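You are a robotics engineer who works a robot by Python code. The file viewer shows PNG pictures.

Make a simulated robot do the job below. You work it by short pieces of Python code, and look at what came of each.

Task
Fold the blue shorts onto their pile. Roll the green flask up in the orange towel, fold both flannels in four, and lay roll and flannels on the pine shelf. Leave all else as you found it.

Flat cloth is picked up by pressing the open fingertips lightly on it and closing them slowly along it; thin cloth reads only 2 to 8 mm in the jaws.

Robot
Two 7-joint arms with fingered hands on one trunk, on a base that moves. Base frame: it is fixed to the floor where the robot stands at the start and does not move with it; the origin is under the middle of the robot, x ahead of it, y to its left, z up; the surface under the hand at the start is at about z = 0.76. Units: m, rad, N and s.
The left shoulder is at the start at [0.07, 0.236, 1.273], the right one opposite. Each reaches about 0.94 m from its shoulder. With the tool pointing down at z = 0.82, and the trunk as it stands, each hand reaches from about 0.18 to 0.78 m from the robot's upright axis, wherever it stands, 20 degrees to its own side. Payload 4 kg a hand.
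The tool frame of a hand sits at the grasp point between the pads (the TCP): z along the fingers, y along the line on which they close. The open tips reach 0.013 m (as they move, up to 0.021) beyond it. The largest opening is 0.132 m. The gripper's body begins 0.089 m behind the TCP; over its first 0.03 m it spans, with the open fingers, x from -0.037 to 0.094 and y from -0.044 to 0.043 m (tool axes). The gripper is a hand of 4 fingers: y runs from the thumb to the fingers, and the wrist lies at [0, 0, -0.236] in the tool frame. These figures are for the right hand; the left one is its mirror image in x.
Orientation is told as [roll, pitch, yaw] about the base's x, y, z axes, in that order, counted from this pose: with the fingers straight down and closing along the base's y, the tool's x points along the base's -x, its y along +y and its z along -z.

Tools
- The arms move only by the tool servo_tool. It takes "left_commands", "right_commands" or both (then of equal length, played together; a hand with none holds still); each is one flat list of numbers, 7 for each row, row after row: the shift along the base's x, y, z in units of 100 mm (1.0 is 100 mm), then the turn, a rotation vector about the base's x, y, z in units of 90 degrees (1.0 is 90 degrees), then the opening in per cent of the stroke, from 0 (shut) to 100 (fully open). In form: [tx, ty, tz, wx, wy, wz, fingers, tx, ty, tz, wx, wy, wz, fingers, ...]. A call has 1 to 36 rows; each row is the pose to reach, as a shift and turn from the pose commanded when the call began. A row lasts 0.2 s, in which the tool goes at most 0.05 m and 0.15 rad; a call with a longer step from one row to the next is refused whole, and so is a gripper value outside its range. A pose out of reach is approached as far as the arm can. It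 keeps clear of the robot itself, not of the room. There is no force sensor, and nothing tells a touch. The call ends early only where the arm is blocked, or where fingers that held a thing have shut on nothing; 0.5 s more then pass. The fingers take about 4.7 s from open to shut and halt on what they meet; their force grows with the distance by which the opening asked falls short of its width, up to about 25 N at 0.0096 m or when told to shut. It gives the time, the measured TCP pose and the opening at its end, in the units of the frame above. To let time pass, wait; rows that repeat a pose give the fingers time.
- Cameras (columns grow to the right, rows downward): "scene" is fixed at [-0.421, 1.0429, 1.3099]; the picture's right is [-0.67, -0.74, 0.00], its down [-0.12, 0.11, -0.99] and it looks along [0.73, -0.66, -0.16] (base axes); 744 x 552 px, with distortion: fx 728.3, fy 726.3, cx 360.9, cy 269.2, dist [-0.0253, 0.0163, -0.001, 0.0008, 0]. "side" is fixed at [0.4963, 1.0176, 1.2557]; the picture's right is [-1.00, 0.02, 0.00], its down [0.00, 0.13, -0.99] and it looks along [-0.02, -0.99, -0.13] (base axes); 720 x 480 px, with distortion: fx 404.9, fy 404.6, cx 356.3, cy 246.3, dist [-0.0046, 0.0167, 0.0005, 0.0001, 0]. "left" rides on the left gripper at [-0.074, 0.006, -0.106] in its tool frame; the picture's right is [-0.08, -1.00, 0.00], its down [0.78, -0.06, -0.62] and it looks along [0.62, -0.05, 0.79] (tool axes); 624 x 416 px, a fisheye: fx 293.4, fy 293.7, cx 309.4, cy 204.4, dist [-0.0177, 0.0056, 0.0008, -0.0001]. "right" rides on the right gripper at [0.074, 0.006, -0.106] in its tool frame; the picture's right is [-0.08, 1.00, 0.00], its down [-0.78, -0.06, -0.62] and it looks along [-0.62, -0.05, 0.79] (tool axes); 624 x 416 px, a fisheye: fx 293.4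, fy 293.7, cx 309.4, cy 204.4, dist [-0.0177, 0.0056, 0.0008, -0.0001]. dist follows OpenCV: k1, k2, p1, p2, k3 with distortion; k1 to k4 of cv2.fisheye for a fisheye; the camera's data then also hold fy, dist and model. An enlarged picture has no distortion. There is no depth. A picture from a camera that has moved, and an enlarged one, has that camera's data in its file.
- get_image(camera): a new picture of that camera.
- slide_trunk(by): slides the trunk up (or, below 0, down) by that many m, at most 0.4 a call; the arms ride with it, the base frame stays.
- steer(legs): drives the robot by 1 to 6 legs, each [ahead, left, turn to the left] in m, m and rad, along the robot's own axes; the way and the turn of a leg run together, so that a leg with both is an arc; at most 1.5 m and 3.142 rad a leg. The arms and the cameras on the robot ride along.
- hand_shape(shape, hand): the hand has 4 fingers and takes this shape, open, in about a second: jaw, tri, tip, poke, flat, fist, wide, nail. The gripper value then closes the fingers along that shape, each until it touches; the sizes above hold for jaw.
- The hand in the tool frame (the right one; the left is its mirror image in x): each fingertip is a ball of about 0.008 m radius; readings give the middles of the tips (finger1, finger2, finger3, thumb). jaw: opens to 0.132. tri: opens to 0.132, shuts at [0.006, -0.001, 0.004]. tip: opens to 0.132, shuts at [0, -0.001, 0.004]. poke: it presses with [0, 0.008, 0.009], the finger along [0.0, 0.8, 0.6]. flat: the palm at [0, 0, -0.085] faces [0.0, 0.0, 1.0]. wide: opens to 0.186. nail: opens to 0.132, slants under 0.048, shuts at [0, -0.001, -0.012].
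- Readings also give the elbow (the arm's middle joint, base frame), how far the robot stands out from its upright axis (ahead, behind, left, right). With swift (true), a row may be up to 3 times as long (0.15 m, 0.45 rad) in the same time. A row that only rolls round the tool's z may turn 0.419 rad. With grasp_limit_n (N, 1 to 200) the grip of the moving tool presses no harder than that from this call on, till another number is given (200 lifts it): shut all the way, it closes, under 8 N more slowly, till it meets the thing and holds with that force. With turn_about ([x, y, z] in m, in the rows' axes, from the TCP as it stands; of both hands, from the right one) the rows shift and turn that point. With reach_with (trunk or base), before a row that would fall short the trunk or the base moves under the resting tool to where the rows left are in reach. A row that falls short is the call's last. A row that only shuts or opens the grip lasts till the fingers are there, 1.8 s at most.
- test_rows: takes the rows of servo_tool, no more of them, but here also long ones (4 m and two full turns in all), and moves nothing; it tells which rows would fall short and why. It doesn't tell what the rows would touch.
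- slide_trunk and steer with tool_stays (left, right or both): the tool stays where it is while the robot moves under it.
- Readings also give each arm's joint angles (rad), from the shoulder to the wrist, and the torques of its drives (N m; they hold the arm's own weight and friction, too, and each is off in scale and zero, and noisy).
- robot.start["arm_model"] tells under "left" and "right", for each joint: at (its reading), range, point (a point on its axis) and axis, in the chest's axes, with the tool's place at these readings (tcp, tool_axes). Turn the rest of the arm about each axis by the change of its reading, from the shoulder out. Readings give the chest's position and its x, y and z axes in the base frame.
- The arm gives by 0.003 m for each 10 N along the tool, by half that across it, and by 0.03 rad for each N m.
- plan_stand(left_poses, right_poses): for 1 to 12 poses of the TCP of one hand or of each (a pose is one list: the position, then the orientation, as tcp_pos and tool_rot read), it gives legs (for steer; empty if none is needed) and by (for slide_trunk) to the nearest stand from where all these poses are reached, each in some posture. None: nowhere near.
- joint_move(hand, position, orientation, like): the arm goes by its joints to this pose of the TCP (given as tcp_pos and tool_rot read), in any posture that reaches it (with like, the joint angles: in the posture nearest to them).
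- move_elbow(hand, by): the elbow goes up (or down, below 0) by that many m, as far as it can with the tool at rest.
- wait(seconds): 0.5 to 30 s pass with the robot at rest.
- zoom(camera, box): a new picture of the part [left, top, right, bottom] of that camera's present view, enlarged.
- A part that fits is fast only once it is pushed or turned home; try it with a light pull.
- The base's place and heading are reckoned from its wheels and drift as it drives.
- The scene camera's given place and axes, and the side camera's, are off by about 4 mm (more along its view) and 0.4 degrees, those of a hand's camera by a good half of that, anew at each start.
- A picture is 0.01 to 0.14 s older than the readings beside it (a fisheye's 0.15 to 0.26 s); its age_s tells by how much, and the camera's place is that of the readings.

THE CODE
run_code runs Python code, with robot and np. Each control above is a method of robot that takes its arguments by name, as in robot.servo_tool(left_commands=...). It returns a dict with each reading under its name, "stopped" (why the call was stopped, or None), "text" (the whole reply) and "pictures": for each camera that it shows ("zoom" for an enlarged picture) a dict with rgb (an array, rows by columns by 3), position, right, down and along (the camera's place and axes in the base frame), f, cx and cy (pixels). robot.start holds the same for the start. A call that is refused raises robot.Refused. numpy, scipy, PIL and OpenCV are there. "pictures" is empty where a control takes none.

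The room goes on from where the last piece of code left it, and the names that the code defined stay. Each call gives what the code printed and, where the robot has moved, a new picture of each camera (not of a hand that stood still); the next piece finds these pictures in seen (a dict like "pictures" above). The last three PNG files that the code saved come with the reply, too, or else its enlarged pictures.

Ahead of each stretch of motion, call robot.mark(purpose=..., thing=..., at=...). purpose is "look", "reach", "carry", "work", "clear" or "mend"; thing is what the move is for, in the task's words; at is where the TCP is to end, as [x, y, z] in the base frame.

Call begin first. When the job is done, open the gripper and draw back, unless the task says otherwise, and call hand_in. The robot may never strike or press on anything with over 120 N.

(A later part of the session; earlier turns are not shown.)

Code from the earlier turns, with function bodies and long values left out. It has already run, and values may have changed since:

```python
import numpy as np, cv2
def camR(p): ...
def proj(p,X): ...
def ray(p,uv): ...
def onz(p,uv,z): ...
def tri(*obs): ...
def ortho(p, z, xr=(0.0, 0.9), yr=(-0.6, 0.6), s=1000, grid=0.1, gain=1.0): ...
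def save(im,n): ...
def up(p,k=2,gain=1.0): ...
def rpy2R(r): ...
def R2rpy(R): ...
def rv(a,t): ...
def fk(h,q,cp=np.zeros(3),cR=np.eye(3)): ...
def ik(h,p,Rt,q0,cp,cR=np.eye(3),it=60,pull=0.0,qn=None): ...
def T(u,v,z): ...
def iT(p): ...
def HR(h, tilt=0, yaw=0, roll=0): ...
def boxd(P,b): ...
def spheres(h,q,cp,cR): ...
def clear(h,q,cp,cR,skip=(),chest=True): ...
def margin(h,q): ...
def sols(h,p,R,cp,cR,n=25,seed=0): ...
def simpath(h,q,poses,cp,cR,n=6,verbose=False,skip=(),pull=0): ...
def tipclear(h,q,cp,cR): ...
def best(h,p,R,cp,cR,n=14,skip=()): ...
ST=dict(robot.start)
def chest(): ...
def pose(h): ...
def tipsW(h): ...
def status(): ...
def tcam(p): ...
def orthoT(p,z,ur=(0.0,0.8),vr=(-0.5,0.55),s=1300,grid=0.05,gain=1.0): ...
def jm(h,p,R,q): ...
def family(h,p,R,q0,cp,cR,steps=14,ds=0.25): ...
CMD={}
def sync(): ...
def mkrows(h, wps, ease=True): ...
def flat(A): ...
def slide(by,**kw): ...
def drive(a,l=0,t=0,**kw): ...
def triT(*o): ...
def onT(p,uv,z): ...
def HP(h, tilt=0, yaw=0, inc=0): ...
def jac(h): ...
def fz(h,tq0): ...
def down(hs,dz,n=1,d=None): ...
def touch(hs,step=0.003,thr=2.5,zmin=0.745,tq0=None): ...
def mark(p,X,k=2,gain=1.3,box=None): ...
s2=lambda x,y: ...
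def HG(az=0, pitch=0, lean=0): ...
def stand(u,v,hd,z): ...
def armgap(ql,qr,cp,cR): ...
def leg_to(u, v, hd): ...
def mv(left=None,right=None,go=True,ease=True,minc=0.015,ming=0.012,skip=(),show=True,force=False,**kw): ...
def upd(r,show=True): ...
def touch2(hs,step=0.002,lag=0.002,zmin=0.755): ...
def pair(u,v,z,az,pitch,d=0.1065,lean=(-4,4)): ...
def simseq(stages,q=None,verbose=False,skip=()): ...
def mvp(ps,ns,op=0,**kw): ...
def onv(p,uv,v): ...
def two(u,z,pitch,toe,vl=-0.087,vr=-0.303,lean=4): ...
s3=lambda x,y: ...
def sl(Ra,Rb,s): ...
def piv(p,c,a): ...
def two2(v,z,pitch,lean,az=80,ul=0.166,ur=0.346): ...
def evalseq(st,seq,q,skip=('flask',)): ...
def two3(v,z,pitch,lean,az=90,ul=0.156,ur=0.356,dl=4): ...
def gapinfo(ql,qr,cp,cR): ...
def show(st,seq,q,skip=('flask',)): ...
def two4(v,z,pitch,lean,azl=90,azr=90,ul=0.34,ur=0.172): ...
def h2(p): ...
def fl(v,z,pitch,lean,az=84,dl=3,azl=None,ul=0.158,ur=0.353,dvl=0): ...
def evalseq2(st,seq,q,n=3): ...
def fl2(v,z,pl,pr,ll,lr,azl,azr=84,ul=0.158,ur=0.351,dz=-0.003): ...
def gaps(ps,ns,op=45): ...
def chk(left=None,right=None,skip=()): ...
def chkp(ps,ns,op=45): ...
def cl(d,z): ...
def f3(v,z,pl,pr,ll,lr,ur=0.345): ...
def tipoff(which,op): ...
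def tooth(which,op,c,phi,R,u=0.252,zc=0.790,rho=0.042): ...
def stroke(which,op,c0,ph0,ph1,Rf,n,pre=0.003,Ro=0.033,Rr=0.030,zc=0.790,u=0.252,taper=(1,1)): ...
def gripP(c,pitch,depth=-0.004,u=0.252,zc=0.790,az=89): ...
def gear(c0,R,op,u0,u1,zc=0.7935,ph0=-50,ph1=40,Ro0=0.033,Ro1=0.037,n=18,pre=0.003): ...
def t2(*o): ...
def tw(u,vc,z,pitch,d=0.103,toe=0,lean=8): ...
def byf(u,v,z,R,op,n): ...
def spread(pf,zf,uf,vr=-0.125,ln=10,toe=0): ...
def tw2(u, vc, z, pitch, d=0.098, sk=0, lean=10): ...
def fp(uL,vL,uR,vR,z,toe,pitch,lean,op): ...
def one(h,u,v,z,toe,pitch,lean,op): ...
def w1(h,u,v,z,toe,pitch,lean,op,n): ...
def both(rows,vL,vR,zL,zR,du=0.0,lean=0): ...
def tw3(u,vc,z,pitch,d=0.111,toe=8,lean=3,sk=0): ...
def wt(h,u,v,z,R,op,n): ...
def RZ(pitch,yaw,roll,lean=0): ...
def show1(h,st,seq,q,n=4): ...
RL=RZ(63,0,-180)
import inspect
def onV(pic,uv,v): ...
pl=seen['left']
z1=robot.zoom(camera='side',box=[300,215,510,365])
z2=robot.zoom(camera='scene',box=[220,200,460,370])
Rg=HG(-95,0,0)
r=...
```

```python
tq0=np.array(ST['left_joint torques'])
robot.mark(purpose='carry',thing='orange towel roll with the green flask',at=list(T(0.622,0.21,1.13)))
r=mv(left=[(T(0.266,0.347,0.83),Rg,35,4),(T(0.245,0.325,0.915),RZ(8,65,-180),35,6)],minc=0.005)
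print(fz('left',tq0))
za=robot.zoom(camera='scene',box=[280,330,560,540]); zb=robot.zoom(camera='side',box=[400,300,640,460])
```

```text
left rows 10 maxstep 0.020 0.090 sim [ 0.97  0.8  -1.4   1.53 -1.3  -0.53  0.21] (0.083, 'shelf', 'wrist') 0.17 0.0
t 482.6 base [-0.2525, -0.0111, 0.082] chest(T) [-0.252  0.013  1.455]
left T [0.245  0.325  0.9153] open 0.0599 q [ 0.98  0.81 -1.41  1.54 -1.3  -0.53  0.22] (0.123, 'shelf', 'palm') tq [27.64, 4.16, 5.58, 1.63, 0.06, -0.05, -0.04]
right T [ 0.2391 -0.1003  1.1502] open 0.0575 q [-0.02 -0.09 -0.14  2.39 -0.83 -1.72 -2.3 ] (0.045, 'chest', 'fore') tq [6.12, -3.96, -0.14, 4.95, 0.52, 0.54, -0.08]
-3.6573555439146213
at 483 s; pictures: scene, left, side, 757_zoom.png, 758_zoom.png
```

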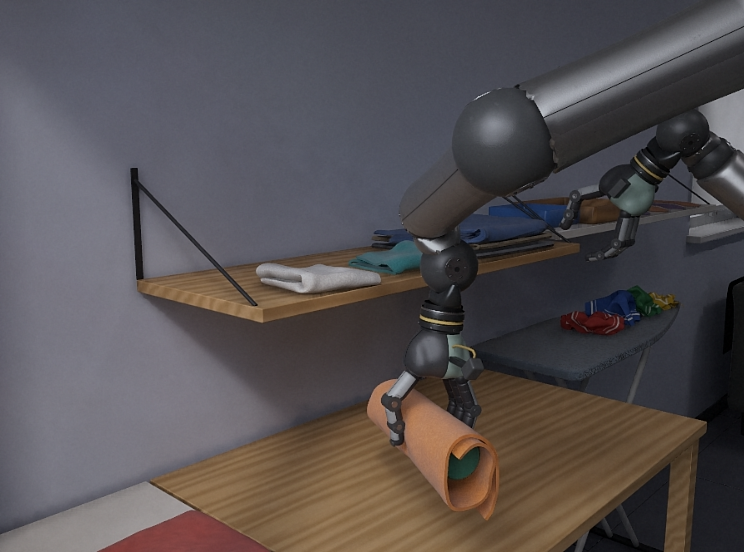

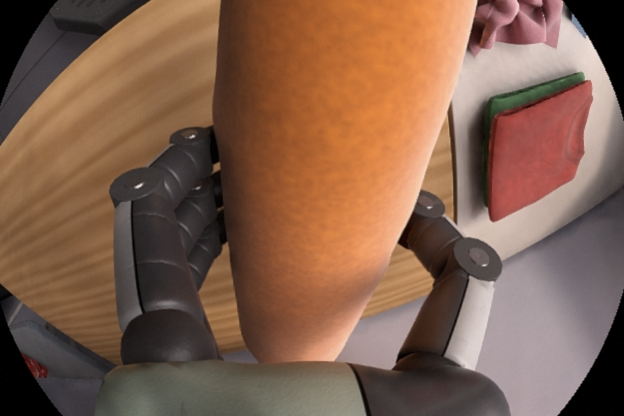

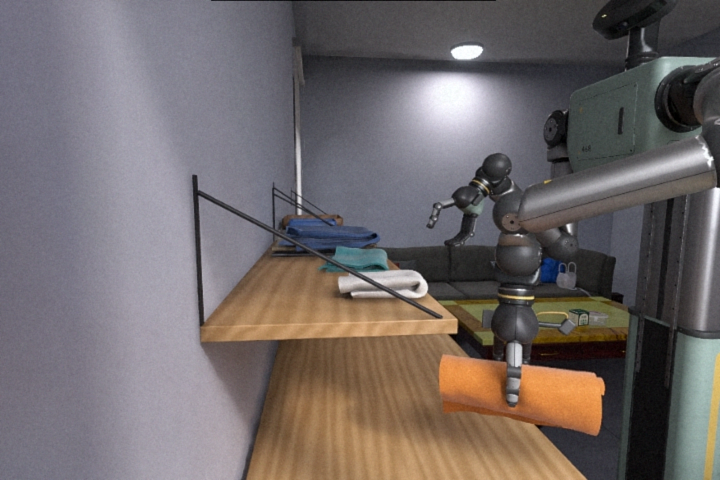

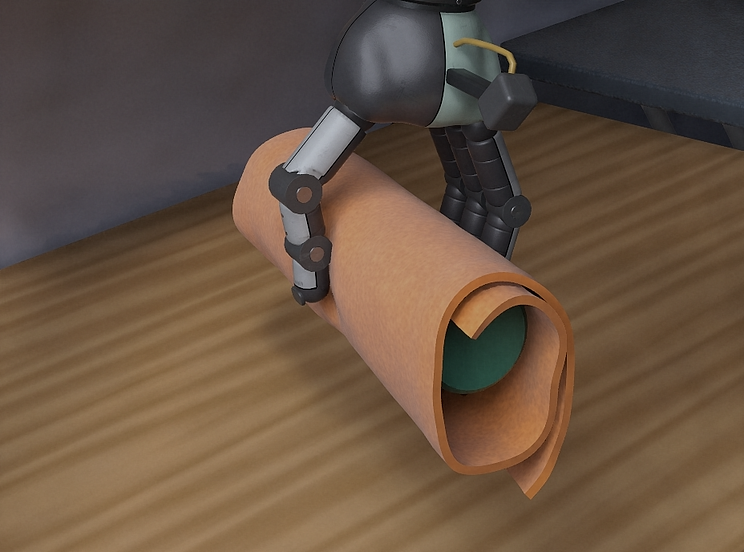

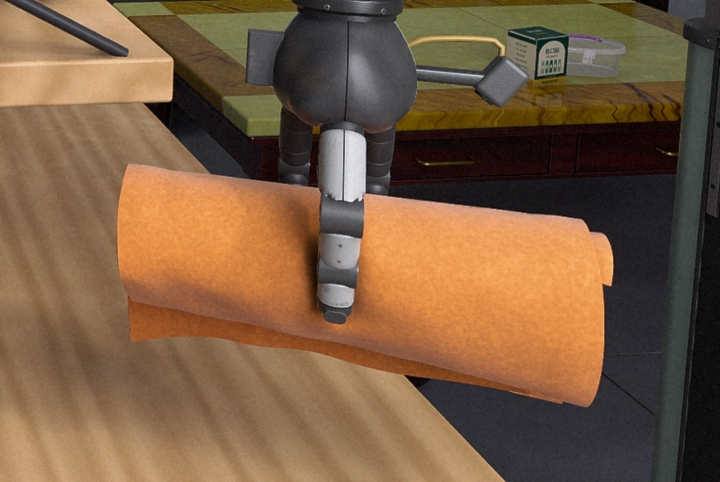

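```python
for pt,u in [(35,0.30),(38,0.32),(40,0.30)]:
    L2=[(T(0.255,0.285,1.05),RZ(23,30,-180),35,8),(T(u,0.23,1.22),RZ(pt,0,-180),35,9)]
    print(pt,u,chk(left=L2))
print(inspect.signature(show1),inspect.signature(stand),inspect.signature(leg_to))
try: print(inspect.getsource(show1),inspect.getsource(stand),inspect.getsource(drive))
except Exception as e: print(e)
print([l for l in r['text'].split('\n') if 'stands' in l or 'ahead' in l])
```

```text
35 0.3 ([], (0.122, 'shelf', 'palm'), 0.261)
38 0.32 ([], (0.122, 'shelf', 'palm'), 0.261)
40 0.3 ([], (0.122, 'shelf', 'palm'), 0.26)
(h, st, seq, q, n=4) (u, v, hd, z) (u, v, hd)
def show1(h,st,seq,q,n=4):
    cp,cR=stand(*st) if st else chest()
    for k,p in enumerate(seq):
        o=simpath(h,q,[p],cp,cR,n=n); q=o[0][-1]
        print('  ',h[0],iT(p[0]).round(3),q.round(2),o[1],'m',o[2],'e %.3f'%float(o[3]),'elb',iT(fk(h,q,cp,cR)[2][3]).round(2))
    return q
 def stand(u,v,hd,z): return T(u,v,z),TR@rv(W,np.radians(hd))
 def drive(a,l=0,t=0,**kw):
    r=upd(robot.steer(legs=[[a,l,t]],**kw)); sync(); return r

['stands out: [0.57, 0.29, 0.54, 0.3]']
at 485 s; pictures: scene, side
```

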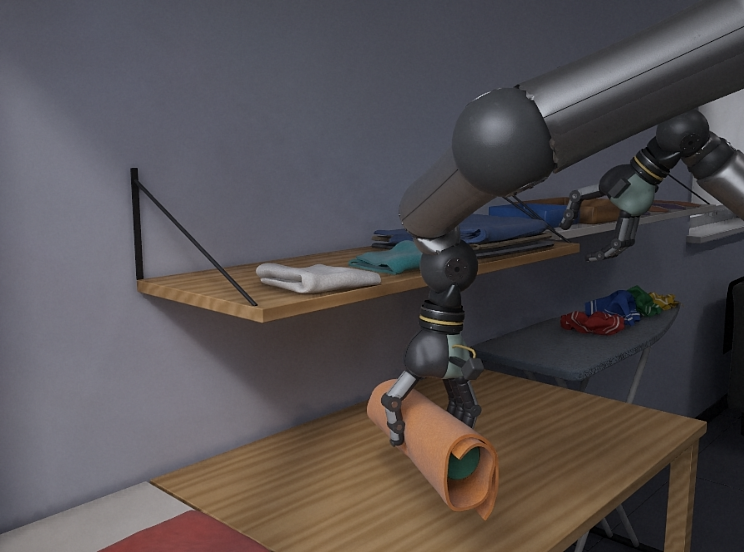

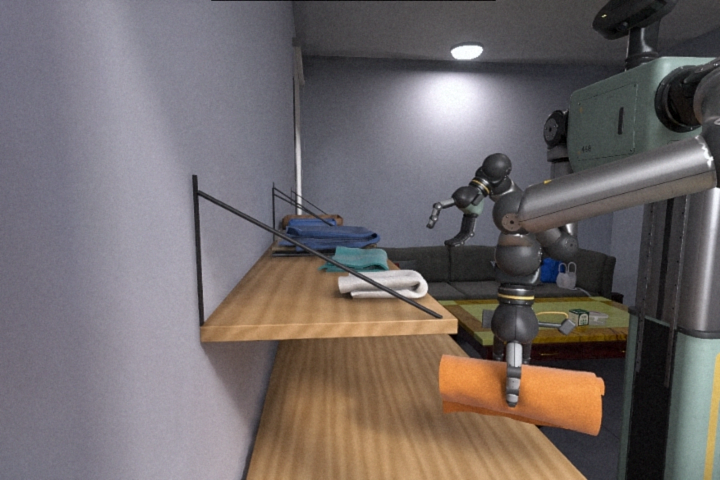

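```python
r=mv(left=[(T(0.255,0.285,1.05),RZ(23,30,-180),35,8),(T(0.32,0.22,1.22),RZ(36,0,-180),35,9)])
q=np.array(ST['left_joint angles'])
for bu in [-0.16]:
  for pf in [25,20]:
    print(bu,pf)
    show1('left',(bu,0.014,0,1.455),[(T(0.41,0.22,1.22),RZ(36,0,-180)),(T(0.55,0.21,1.22),RZ(33,0,-180)),(T(0.655,0.21,1.19),RZ(30,0,-180)),(T(0.625,0.21,1.13),RZ(pf,0,-180)),(T(0.61,0.21,1.21),RZ(pf+5,0,-180))],q)
za=robot.zoom(camera='scene',box=[250,130,530,340]); zb=robot.zoom(camera='side',box=[360,160,600,320])
```

```text
left rows 17 maxstep 0.029 0.110 sim [ 1.65  0.87 -1.55  2.16 -1.42 -0.52 -0.32] (0.122, 'shelf', 'palm') 0.0 0.0
t 489.5 base [-0.2525, -0.0111, 0.082] chest(T) [-0.252  0.013  1.454]
left T [0.32   0.2196 1.2199] open 0.0597 q [ 1.95  0.82 -1.92  2.18 -1.21 -0.44 -0.26] (0.21, 'chest', 'fore') tq [26.11, -3.24, 6.4, -1.88, 0.43, -1.03, -0.05]
right T [ 0.2391 -0.1006  1.1502] open 0.0575 q [-0.02 -0.09 -0.14  2.39 -0.83 -1.72 -2.3 ] (0.044, 'chest', 'fore') tq [6.59, -3.74, -0.14, 4.58, 0.51, 0.59, -0.05]
-0.16 25
   l [0.41 0.22 1.22] [ 1.94  0.83 -1.93  2.18 -1.2  -0.45 -0.27] (0.171, 'shelf', 'palm') m 0.26 e 0.000 elb [0.15 0.49 1.54]
   l [0.55 0.21 1.22] [ 1.86  0.61 -1.92  1.59 -1.06 -0.24 -0.61] (0.166, 'shelf', 'palm') m 0.3 e 0.000 elb [0.2  0.42 1.53]
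   l [0.655 0.21  1.19 ] [ 1.74  0.32 -1.97  0.93 -0.96  0.02 -0.88] (0.077, 'wall', 'palm') m 0.43 e 0.000 elb [0.24 0.33 1.5 ]
   l [0.625 0.21  1.13 ] [ 1.67  0.33 -1.98  0.97 -0.96  0.01 -0.86] (0.083, 'wall', 'palm') m 0.5 e 0.000 elb [0.25 0.33 1.48]
   l [0.61 0.21 1.21] [ 1.81  0.45 -1.93  1.23 -1.03 -0.09 -0.77] (0.104, 'shelf', 'palm') m 0.44 e 0.000 elb [0.23 0.37 1.52]
-0.16 20
   l [0.41 0.22 1.22] [ 1.94  0.83 -1.93  2.18 -1.2  -0.45 -0.27] (0.171, 'shelf', 'palm') m 0.26 e 0.000 elb [0.15 0.49 1.54]
   l [0.55 0.21 1.22] [ 1.86  0.61 -1.92  1.59 -1.06 -0.24 -0.61] (0.166, 'shelf', 'palm') m 0.3 e 0.000 elb [0.2  0.42 1.53]
   l [0.655 0.21  1.19 ] [ 1.74  0.32 -1.97  0.93 -0.96  0.02 -0.88] (0.077, 'wall', 'palm') m 0.43 e 0.000 elb [0.24 0.33 1.5 ]
   l [0.625 0.21  1.13 ] [ 1.66  0.23 -2.01  0.77 -1.04  0.16 -0.93] (0.08, 'wall', 'palm') m 0.43 e 0.000 elb [0.25 0.3  1.47]
   l [0.61 0.21 1.21] [ 1.8   0.39 -1.93  1.09 -1.1   0.03 -0.82] (0.096, 'wall', 'palm') m 0.37 e 0.000 elb [0.23 0.35 1.52]
at 490 s; pictures: scene, left, side, 766_zoom.png, 767_zoom.png
```

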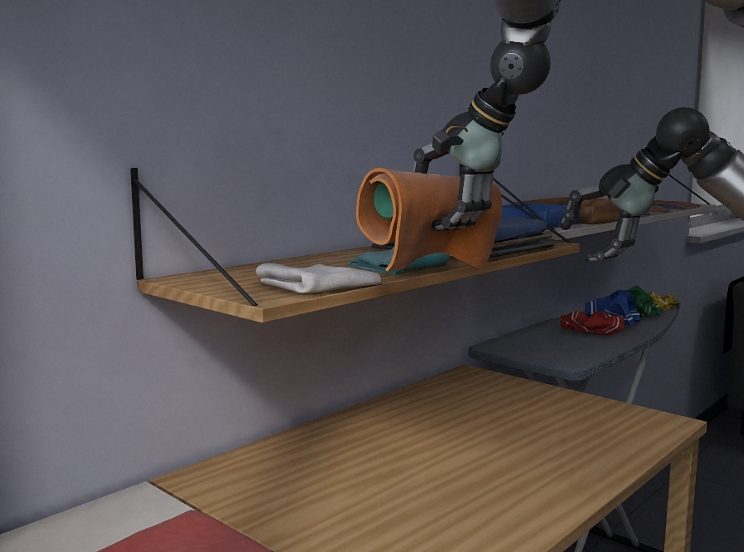

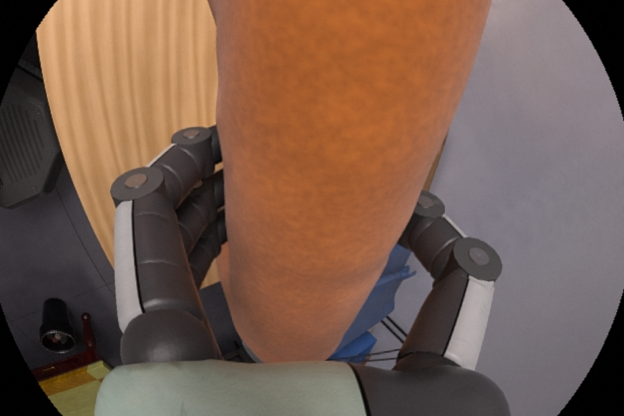

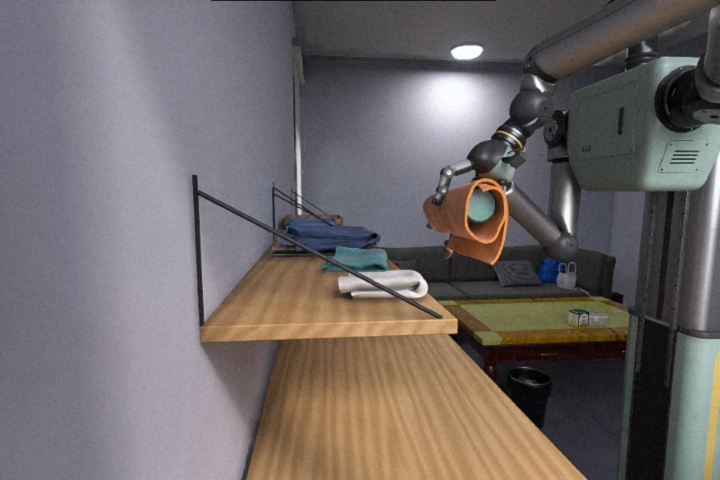

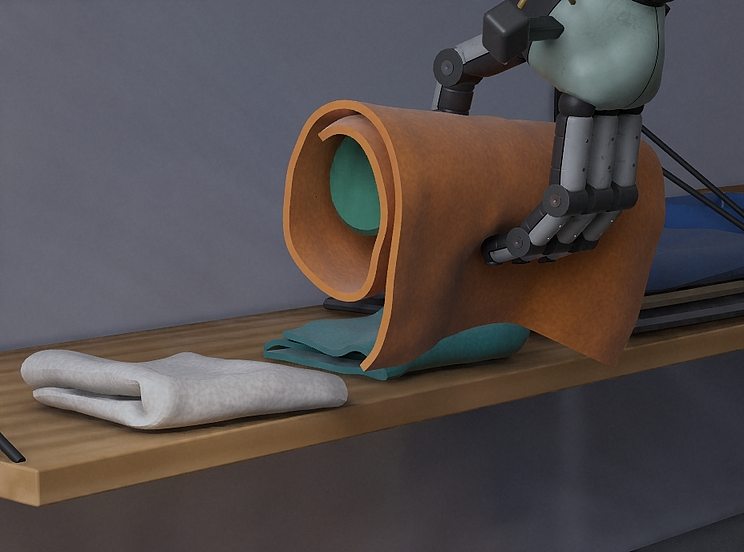

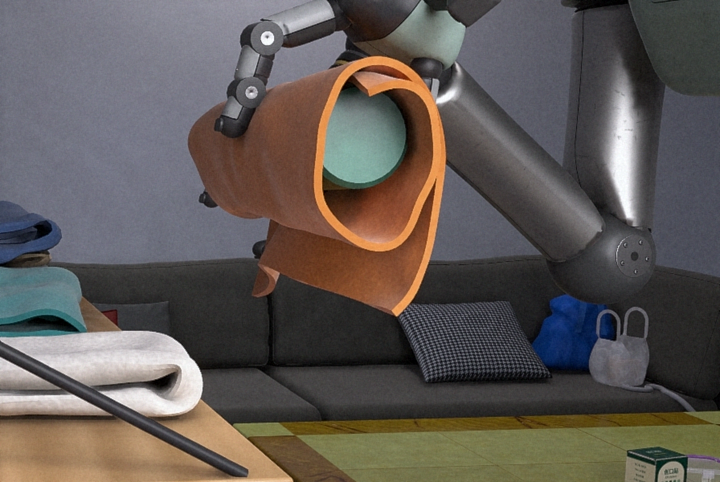

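```python
A=za['pictures']['zoom']; B=zb['pictures']['zoom']
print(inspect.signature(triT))
for nm,a,b in [('tail +v',(364,368),(397,315)),('tail -v',(618,366),(258,296)),('flask end',(358,186),(363,135)),('loop bottom',(345,300),(377,251)),('top',(345,101),(378,58)),('start',(322,137),(370,94))]:
    try: print(nm,triT([(A,a),(B,b)]))
    except Exception as e: print(nm,triT(A,a,B,b))
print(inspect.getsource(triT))
```

```text
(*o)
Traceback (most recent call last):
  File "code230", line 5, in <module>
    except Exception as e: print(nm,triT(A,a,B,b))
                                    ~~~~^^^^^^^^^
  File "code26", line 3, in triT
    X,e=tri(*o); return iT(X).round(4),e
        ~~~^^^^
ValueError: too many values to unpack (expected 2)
at 490 s; pictures: none, as the robot has not moved
```

```python
for nm,a,b in [('tail +v',(364,368),(397,315)),('tail -v',(618,366),(258,296)),('flask end',(358,186),(363,135)),('loop bottom',(345,300),(377,251)),('top',(345,101),(378,58)),('start',(322,137),(370,94))]:
    print(nm,triT((A,a),(B,b)))
P1=z1['pictures']['zoom']; P2=z2['pictures']['zoom']
for nm,a,b in [('white far top',(120,215),(148,200)),('white far bot',(127,260),(187,250)),('white spine',(270,240),(410,215)),('teal far',(400,207),(80,175))]:
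    print(nm,triT((P2,a),(P1,b)))
```

```text
tail +v (array([0.2945, 0.3515, 1.1479]), [0.0039, 0.0039])
tail -v (array([0.2947, 0.1192, 1.1216]), [0.0034, 0.0034])
flask end (array([0.3111, 0.3372, 1.2416]), [0.0012, 0.0012])
loop bottom (array([0.3072, 0.3517, 1.1823]), [0.0033, 0.0033])
top (array([0.3095, 0.3491, 1.2836]), [0.0026, 0.0026])
start (array([0.317 , 0.3581, 1.2652]), [0.0031, 0.0031])
white far top (array([0.5436, 0.368 , 1.1323]), [0.0008, 0.0008])
white far bot (array([0.5261, 0.3787, 1.1116]), [0.0021, 0.0021])
white spine (array([0.4203, 0.3808, 1.1304]), [0.0059, 0.0059])
teal far (array([0.5746, 0.1344, 1.1042]), [0.0031, 0.0031])
at 490 s; pictures: none, as the robot has not moved
```

```python
robot.mark(purpose='carry',thing='orange towel roll with the green flask',at=list(T(0.622,0.21,1.132)))
print(leg_to(-0.16,0.014,0))
r=drive(*leg_to(-0.16,0.014,0))
print(r.get('stopped'))
L3=[(T(0.432,0.218,1.262),RZ(37,0,-180),35,3),(T(0.62,0.21,1.265),RZ(36,0,-180),35,7),(T(0.66,0.21,1.212),RZ(35,0,-180),35,4)]
print(chk(left=L3))
if not r.get('stopped'): r=mv(left=L3,minc=0.005)
za=robot.zoom(camera='scene',box=[130,130,410,340]); zb=robot.zoom(camera='side',box=[190,180,430,340])
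```

```text
(0.0916768413312756, 0.0008162203850606186, -0.0025723922059099763)
t 493.0 base [-0.1655, -0.0013, 0.074] chest(T) [-0.16   0.014  1.454]
left T [0.4107 0.2181 1.2195] open 0.0597 q [ 1.95  0.82 -1.92  2.19 -1.22 -0.44 -0.26] (0.172, 'shelf', 'palm') tq [27.05, -2.24, 6.49, -1.51, 0.35, -0.93, -0.02]
right T [ 0.3293 -0.1012  1.1504] open 0.0575 q [-0.02 -0.09 -0.14  2.39 -0.83 -1.72 -2.31] (0.044, 'chest', 'fore') tq [6.12, -3.78, -0.37, 4.63, 0.44, 0.48, -0.04]
None
([], (0.08, 'wall', 'palm'), 0.263)
left rows 14 maxstep 0.034 0.010 sim [ 1.77  0.38 -1.95  1.05 -0.92 -0.08 -0.85] (0.08, 'wall', 'palm') 0.23 0.0
t 496.5 base [-0.166, -0.0013, 0.074] chest(T) [-0.161  0.013  1.455]
left T [0.6591 0.2094 1.2115] open 0.0597 q [ 1.77  0.39 -1.94  1.07 -0.92 -0.1  -0.85] (0.083, 'wall', 'palm') tq [40.19, -0.24, 5.82, -2.4, 1.11, -0.64, -0.01]
right T [ 0.3285 -0.1019  1.1503] open 0.0575 q [-0.02 -0.09 -0.14  2.39 -0.83 -1.72 -2.3 ] (0.044, 'chest', 'fore') tq [6.56, -3.69, -0.26, 4.44, 0.51, 0.62, -0.06]
at 497 s; pictures: scene, right, left, side, 773_zoom.png, 774_zoom.png
```

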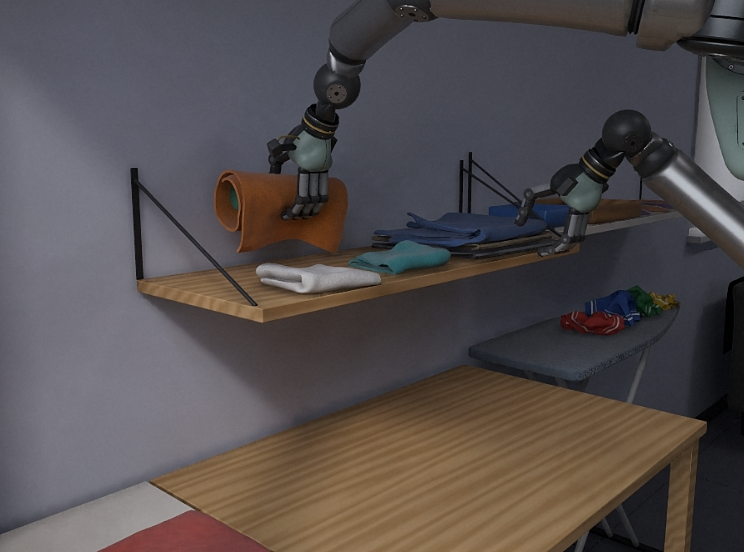

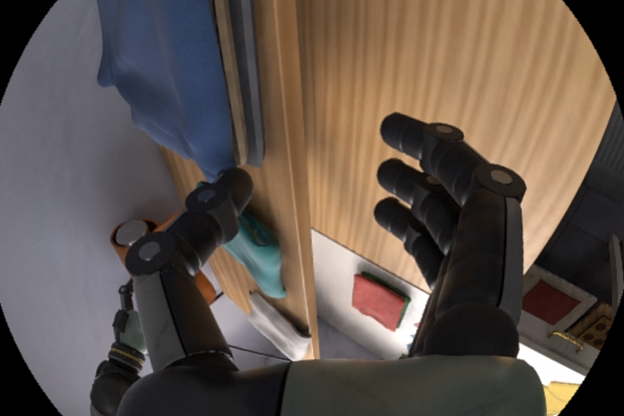

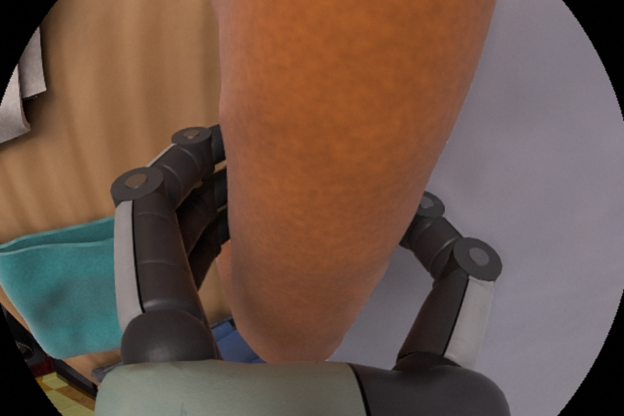

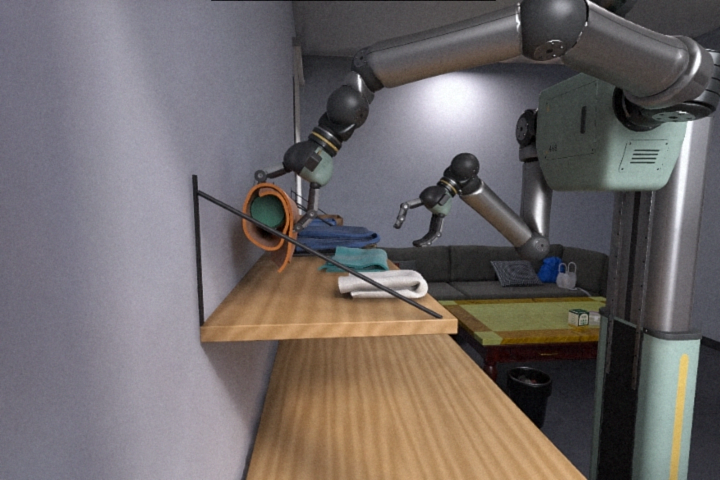

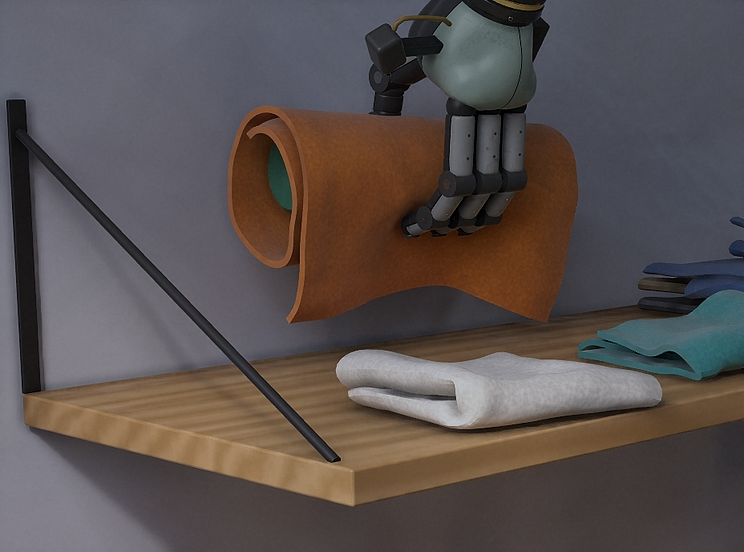

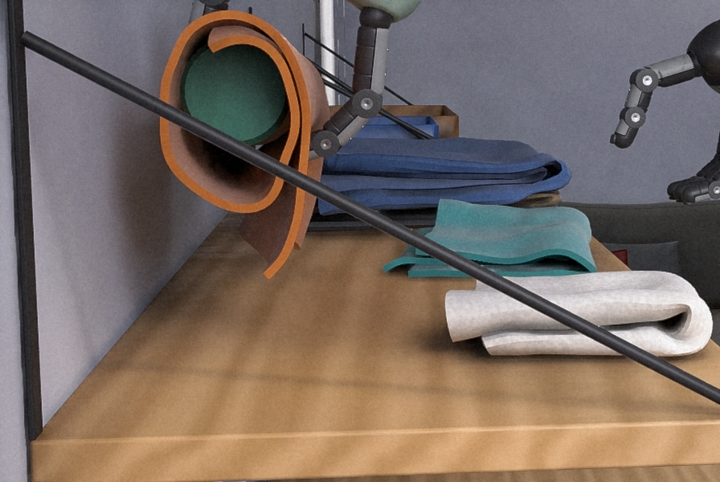

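```python
tq0=np.array(ST['left_joint torques'])
r=mv(left=[(T(0.661,0.21,1.192),RZ(35,0,-180),35,2),(T(0.648,0.21,1.168),RZ(34,0,-180),35,4),(T(0.630,0.21,1.148),RZ(30,0,-180),35,4),(T(0.626,0.21,1.139),RZ(25,0,-180),35,3)],minc=0.0)
print(fz('left',tq0),[iT(p).round(3) for p in tipsW('left')])
za=robot.zoom(camera='scene',box=[180,170,420,350]); zb=robot.zoom(camera='side',box=[215,210,395,330])
```

```text
left rows 13 maxstep 0.012 0.037 sim [ 1.68  0.33 -1.97  0.96 -0.98  0.02 -0.87] (0.079, 'wall', 'palm') 0.48 0.0
t 500.1 base [-0.166, -0.0013, 0.074] chest(T) [-0.161  0.013  1.455]
left T [0.6255 0.209  1.1393] open 0.0597 q [ 1.68  0.34 -1.96  0.98 -0.99  0.   -0.87] (0.095, 'shelf', 'palm') tq [39.74, -1.03, 5.04, -2.51, 0.85, -0.32, -0.09]
right T [ 0.3287 -0.102   1.1502] open 0.0575 q [-0.02 -0.09 -0.14  2.39 -0.83 -1.72 -2.3 ] (0.044, 'chest', 'fore') tq [6.08, -3.94, -0.11, 4.69, 0.53, 0.6, -0.05]
2.328196682638373 [array([0.596, 0.232, 1.12 ]), array([0.595, 0.209, 1.12 ]), array([0.593, 0.186, 1.118]), array([0.665, 0.209, 1.154])]
at 500 s; pictures: scene, left, side, 778_zoom.png, 779_zoom.png
```

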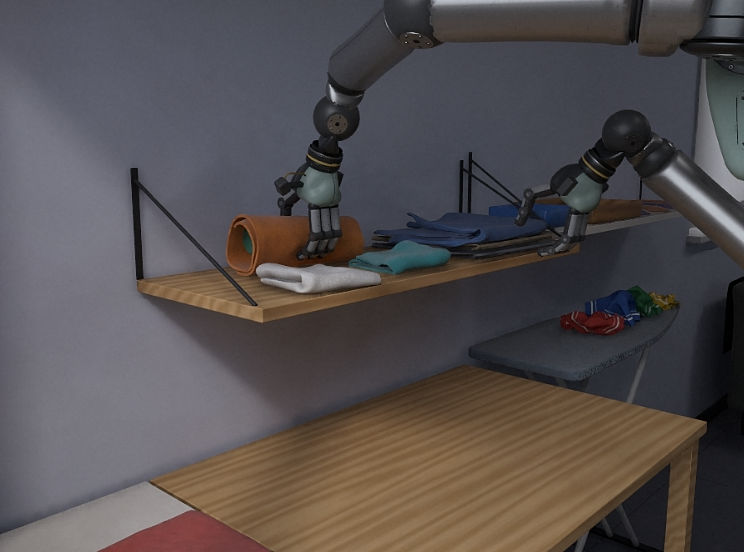

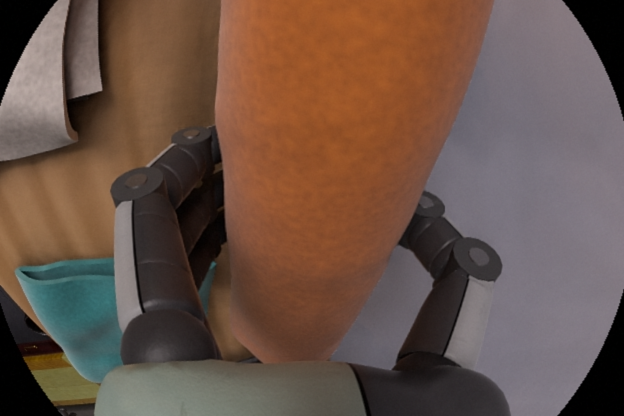

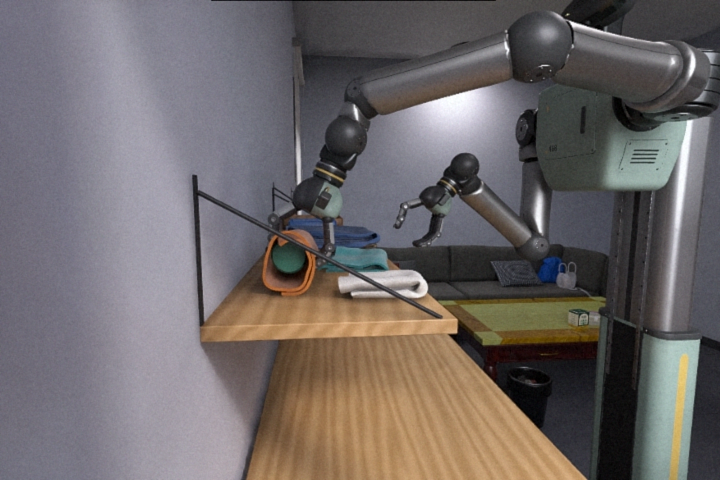

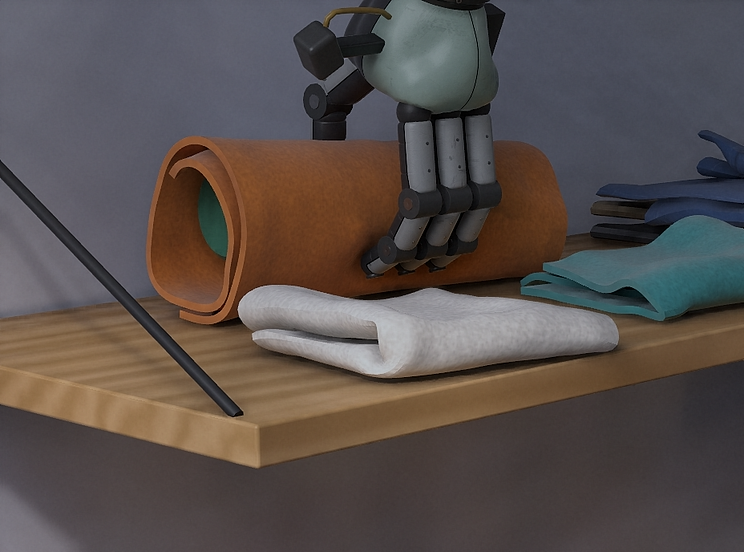

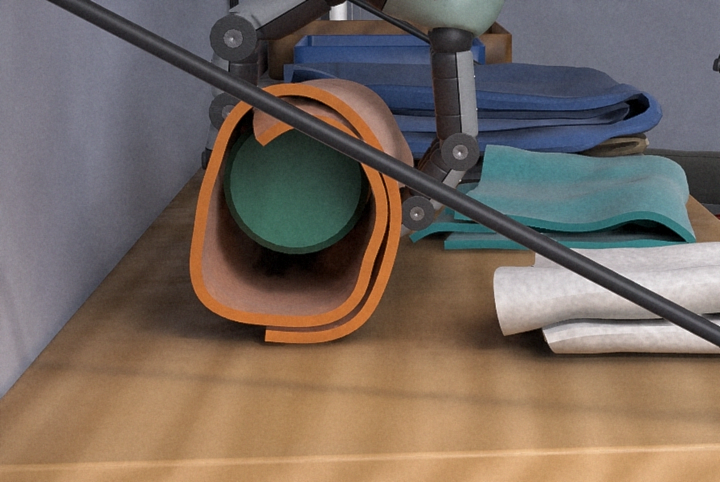

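```python
r=mv(left=[(T(0.620,0.21,1.129),RZ(22,0,-180),35,4)],minc=0.0)
print(fz('left',tq0),[iT(p).round(3) for p in tipsW('left')])
za=robot.zoom(camera='scene',box=[180,170,420,350]); zb=robot.zoom(camera='side',box=[215,210,395,330])
```

```text
left rows 4 maxstep 0.004 0.018 sim [ 1.66  0.3  -1.97  0.89 -1.02  0.07 -0.9 ] (0.086, 'shelf', 'palm') 0.45 0.0
t 501.3 base [-0.166, -0.0013, 0.074] chest(T) [-0.16   0.013  1.455]
left T [0.6197 0.2097 1.1288] open 0.0594 q [ 1.67  0.3  -1.96  0.91 -1.03  0.06 -0.89] (0.088, 'shelf', 'palm') tq [40.07, -0.75, 4.85, -2.25, 0.65, -0.42, 0.02]
right T [ 0.3288 -0.102   1.1502] open 0.0575 q [-0.02 -0.09 -0.14  2.39 -0.83 -1.72 -2.3 ] (0.044, 'chest', 'fore') tq [6.31, -3.34, -0.17, 4.67, 0.53, 0.54, -0.06]
3.030883845747784 [array([0.589, 0.233, 1.111]), array([0.588, 0.209, 1.111]), array([0.587, 0.186, 1.11 ]), array([0.66 , 0.209, 1.141])]
at 501 s; pictures: scene, left, side, 783_zoom.png, 784_zoom.png
```

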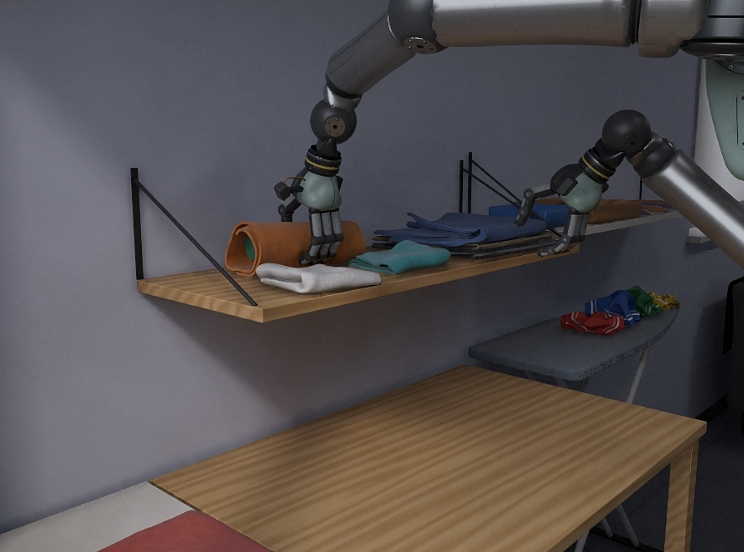

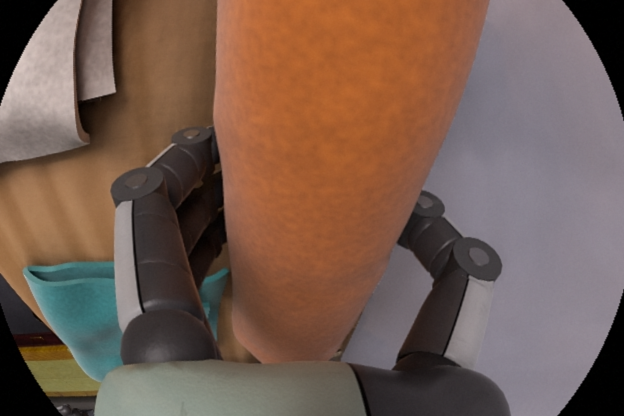

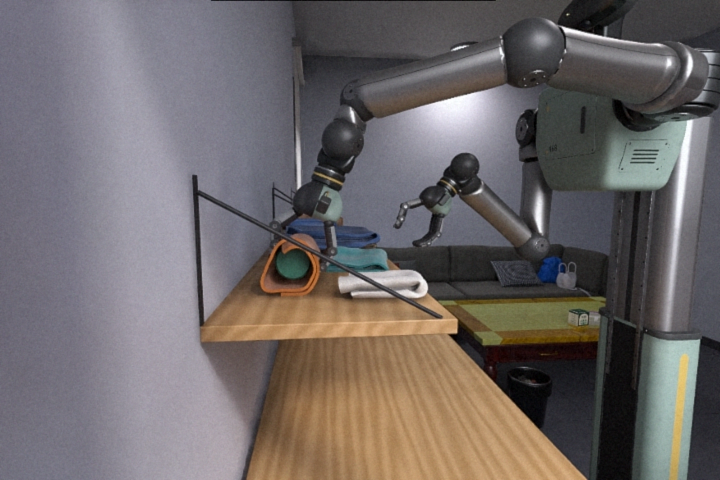

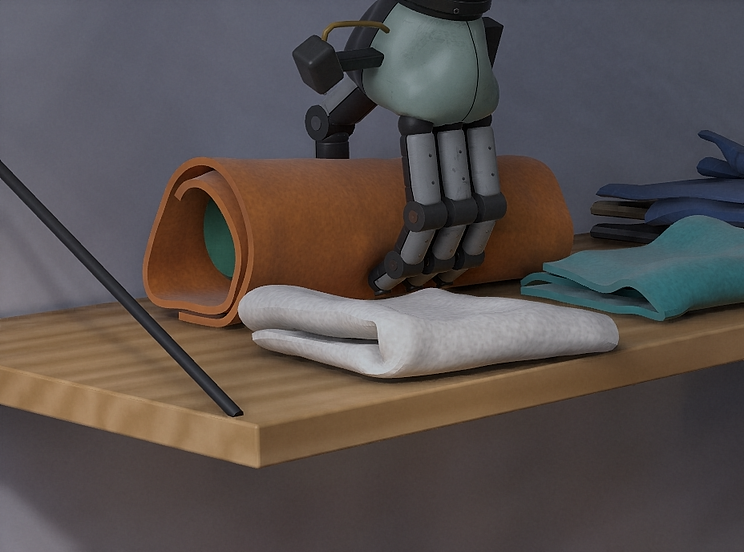

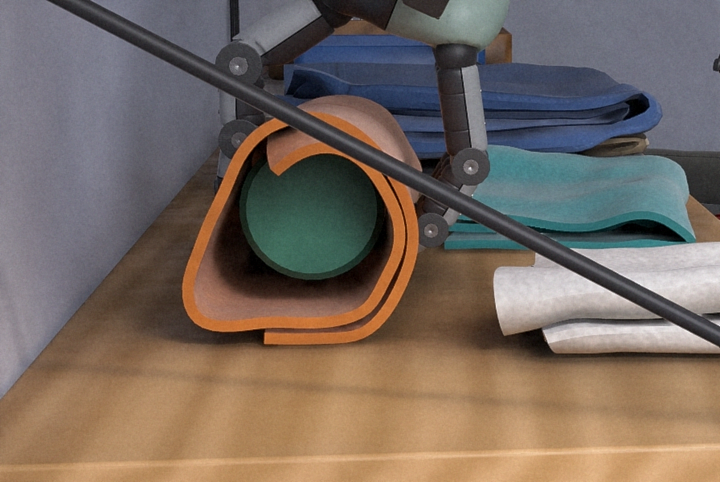

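```python
Rf=RZ(22,0,-180)
robot.mark(purpose='clear',thing='orange towel roll with the green flask',at=list(T(0.58,0.21,1.225)))
r=mv(left=[(T(0.620,0.21,1.1295),Rf,54,2),(T(0.620,0.21,1.134),Rf,74,5),(T(0.612,0.21,1.16),Rf,80,3),(T(0.58,0.21,1.225),RZ(26,0,-180),92,4)],minc=0.0)
za=robot.zoom(camera='scene',box=[180,170,420,350]); zb=robot.zoom(camera='side',box=[235,210,445,350])
```

```text
left rows 14 maxstep 0.024 0.024 sim [ 1.84  0.48 -1.88  1.29 -1.14 -0.05 -0.75] (0.086, 'shelf', 'palm') 0.32 0.0
t 506.0 base [-0.166, -0.0013, 0.074] chest(T) [-0.161  0.013  1.455]
left T [0.5801 0.2096 1.2252] open 0.1212 q [ 1.86  0.48 -1.9   1.3  -1.13 -0.04 -0.73] (0.147, 'wall', 'palm') tq [33.95, -1.58, 5.6, -2.28, 0.46, -0.2, -0.04]
right T [ 0.329  -0.1019  1.1501] open 0.0575 q [-0.02 -0.09 -0.14  2.39 -0.83 -1.72 -2.3 ] (0.044, 'chest', 'fore') tq [6.71, -2.88, -0.29, 4.83, 0.48, 0.49, -0.03]
at 506 s; pictures: scene, left, side, 788_zoom.png, 789_zoom.png
```

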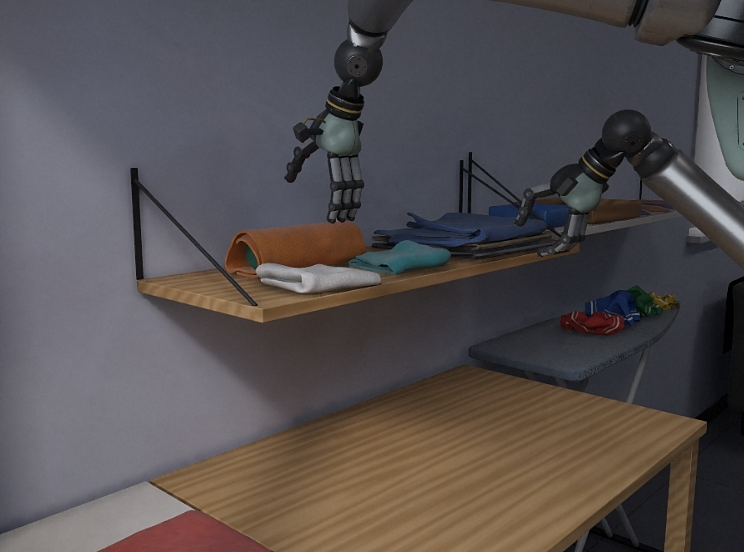

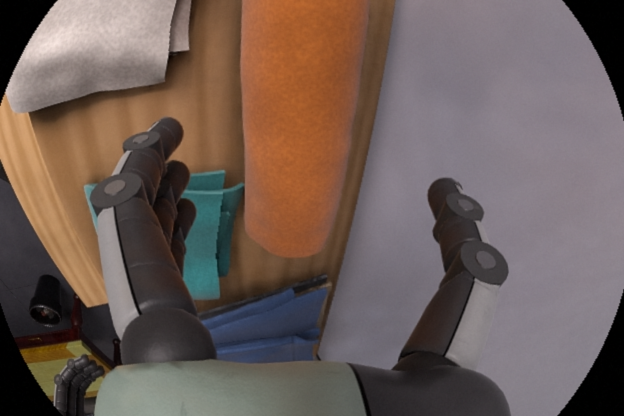

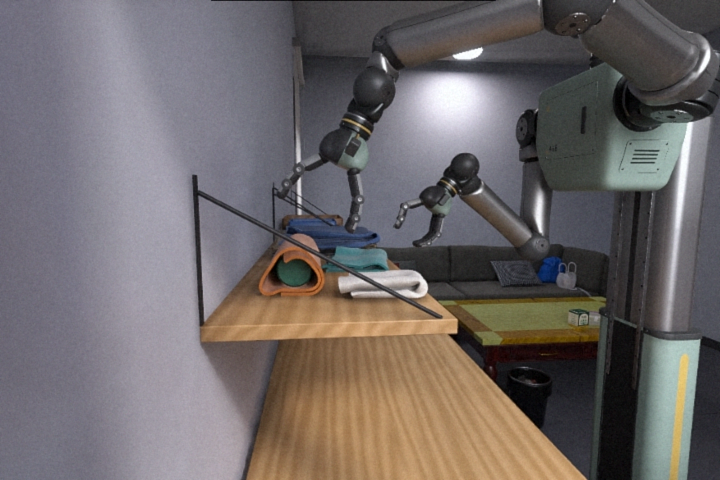

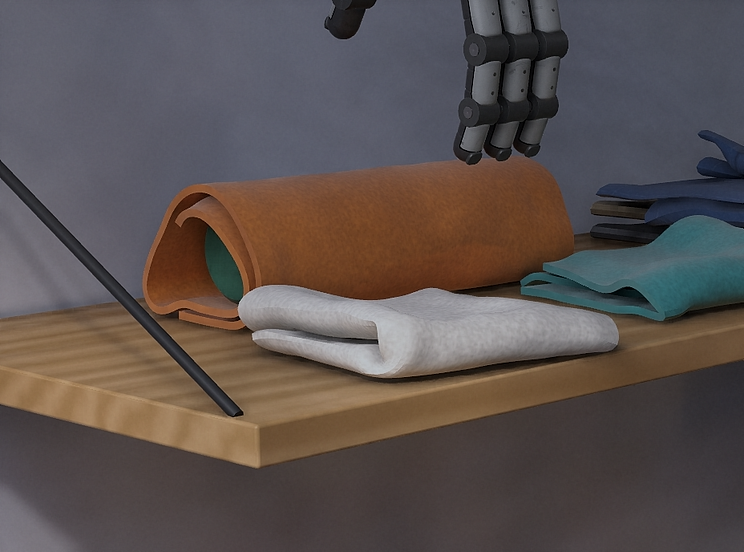

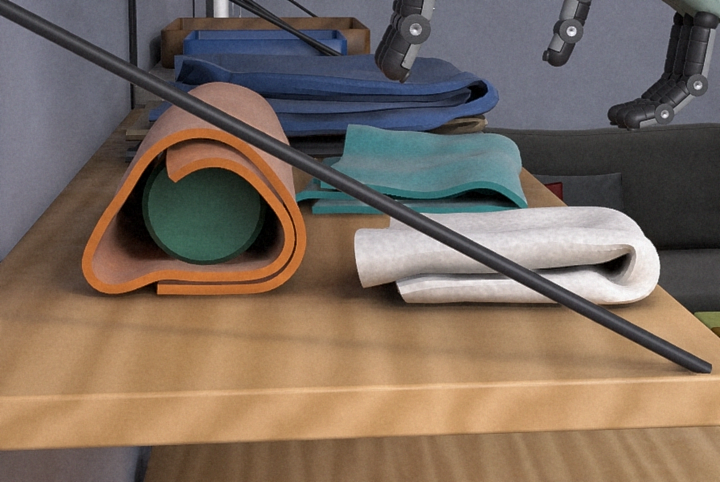

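```python
robot.mark(purpose='clear',thing='pine shelf',at=list(T(0.30,0.22,1.21)))
r=drive(*leg_to(-0.255,0.014,0))
pR,RR_=CMD['right']
Lf=[(T(0.30,0.225,1.21),RZ(36,0,-180),100,9)]; Rr=[(pR,RR_,100,9)]
print(chk(left=Lf,right=Rr))
r=mv(left=Lf,right=Rr)
za=robot.zoom(camera='scene',box=[200,170,580,350]); zb=robot.zoom(camera='side',box=[235,200,465,350])
```

```text
t 507.7 base [-0.2596, -0.0126, 0.084] chest(T) [-0.258  0.015  1.454]
left T [0.4839 0.2127 1.2271] open 0.1218 q [ 1.85  0.48 -1.9   1.3  -1.13 -0.04 -0.73] (0.182, 'shelf', 'palm') tq [33.95, -1.51, 5.46, -2.02, 0.6, -0.25, -0.04]
right T [ 0.2336 -0.0995  1.1514] open 0.0575 q [-0.02 -0.09 -0.14  2.39 -0.83 -1.72 -2.3 ] (0.045, 'chest', 'fore') tq [6.95, -2.83, -0.01, 4.59, 0.61, 0.67, -0.04]
([], (0.046, 'chest', 'fore'), 0.258)
left rows 9 maxstep 0.031 0.028 sim [ 1.91  0.86 -1.91  2.22 -1.22 -0.48 -0.26] (0.175, 'shelf', 'palm') 0.25 0.0
right rows 9 maxstep 0.000 0.000 sim [-0.02 -0.09 -0.15  2.38 -0.83 -1.72 -2.29] (0.046, 'chest', 'fore') 0.13 0.0
t 509.9 base [-0.2591, -0.0126, 0.084] chest(T) [-0.254  0.015  1.455]
left T [0.3029 0.2252 1.2083] open 0.1307 q [ 1.91  0.86 -1.9   2.23 -1.23 -0.48 -0.26] (0.202, 'chest', 'wrist') tq [24.31, -3.11, 5.77, -1.13, 0.23, -0.47, 0.03]
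right T [ 0.2366 -0.0992  1.1504] open 0.0972 q [-0.02 -0.09 -0.14  2.39 -0.83 -1.72 -2.3 ] (0.045, 'chest', 'fore') tq [6.7, -2.71, -0.3, 4.75, 0.49, 0.54, -0.03]
at 510 s; pictures: scene, right, left, side, 795_zoom.png, 796_zoom.png
```

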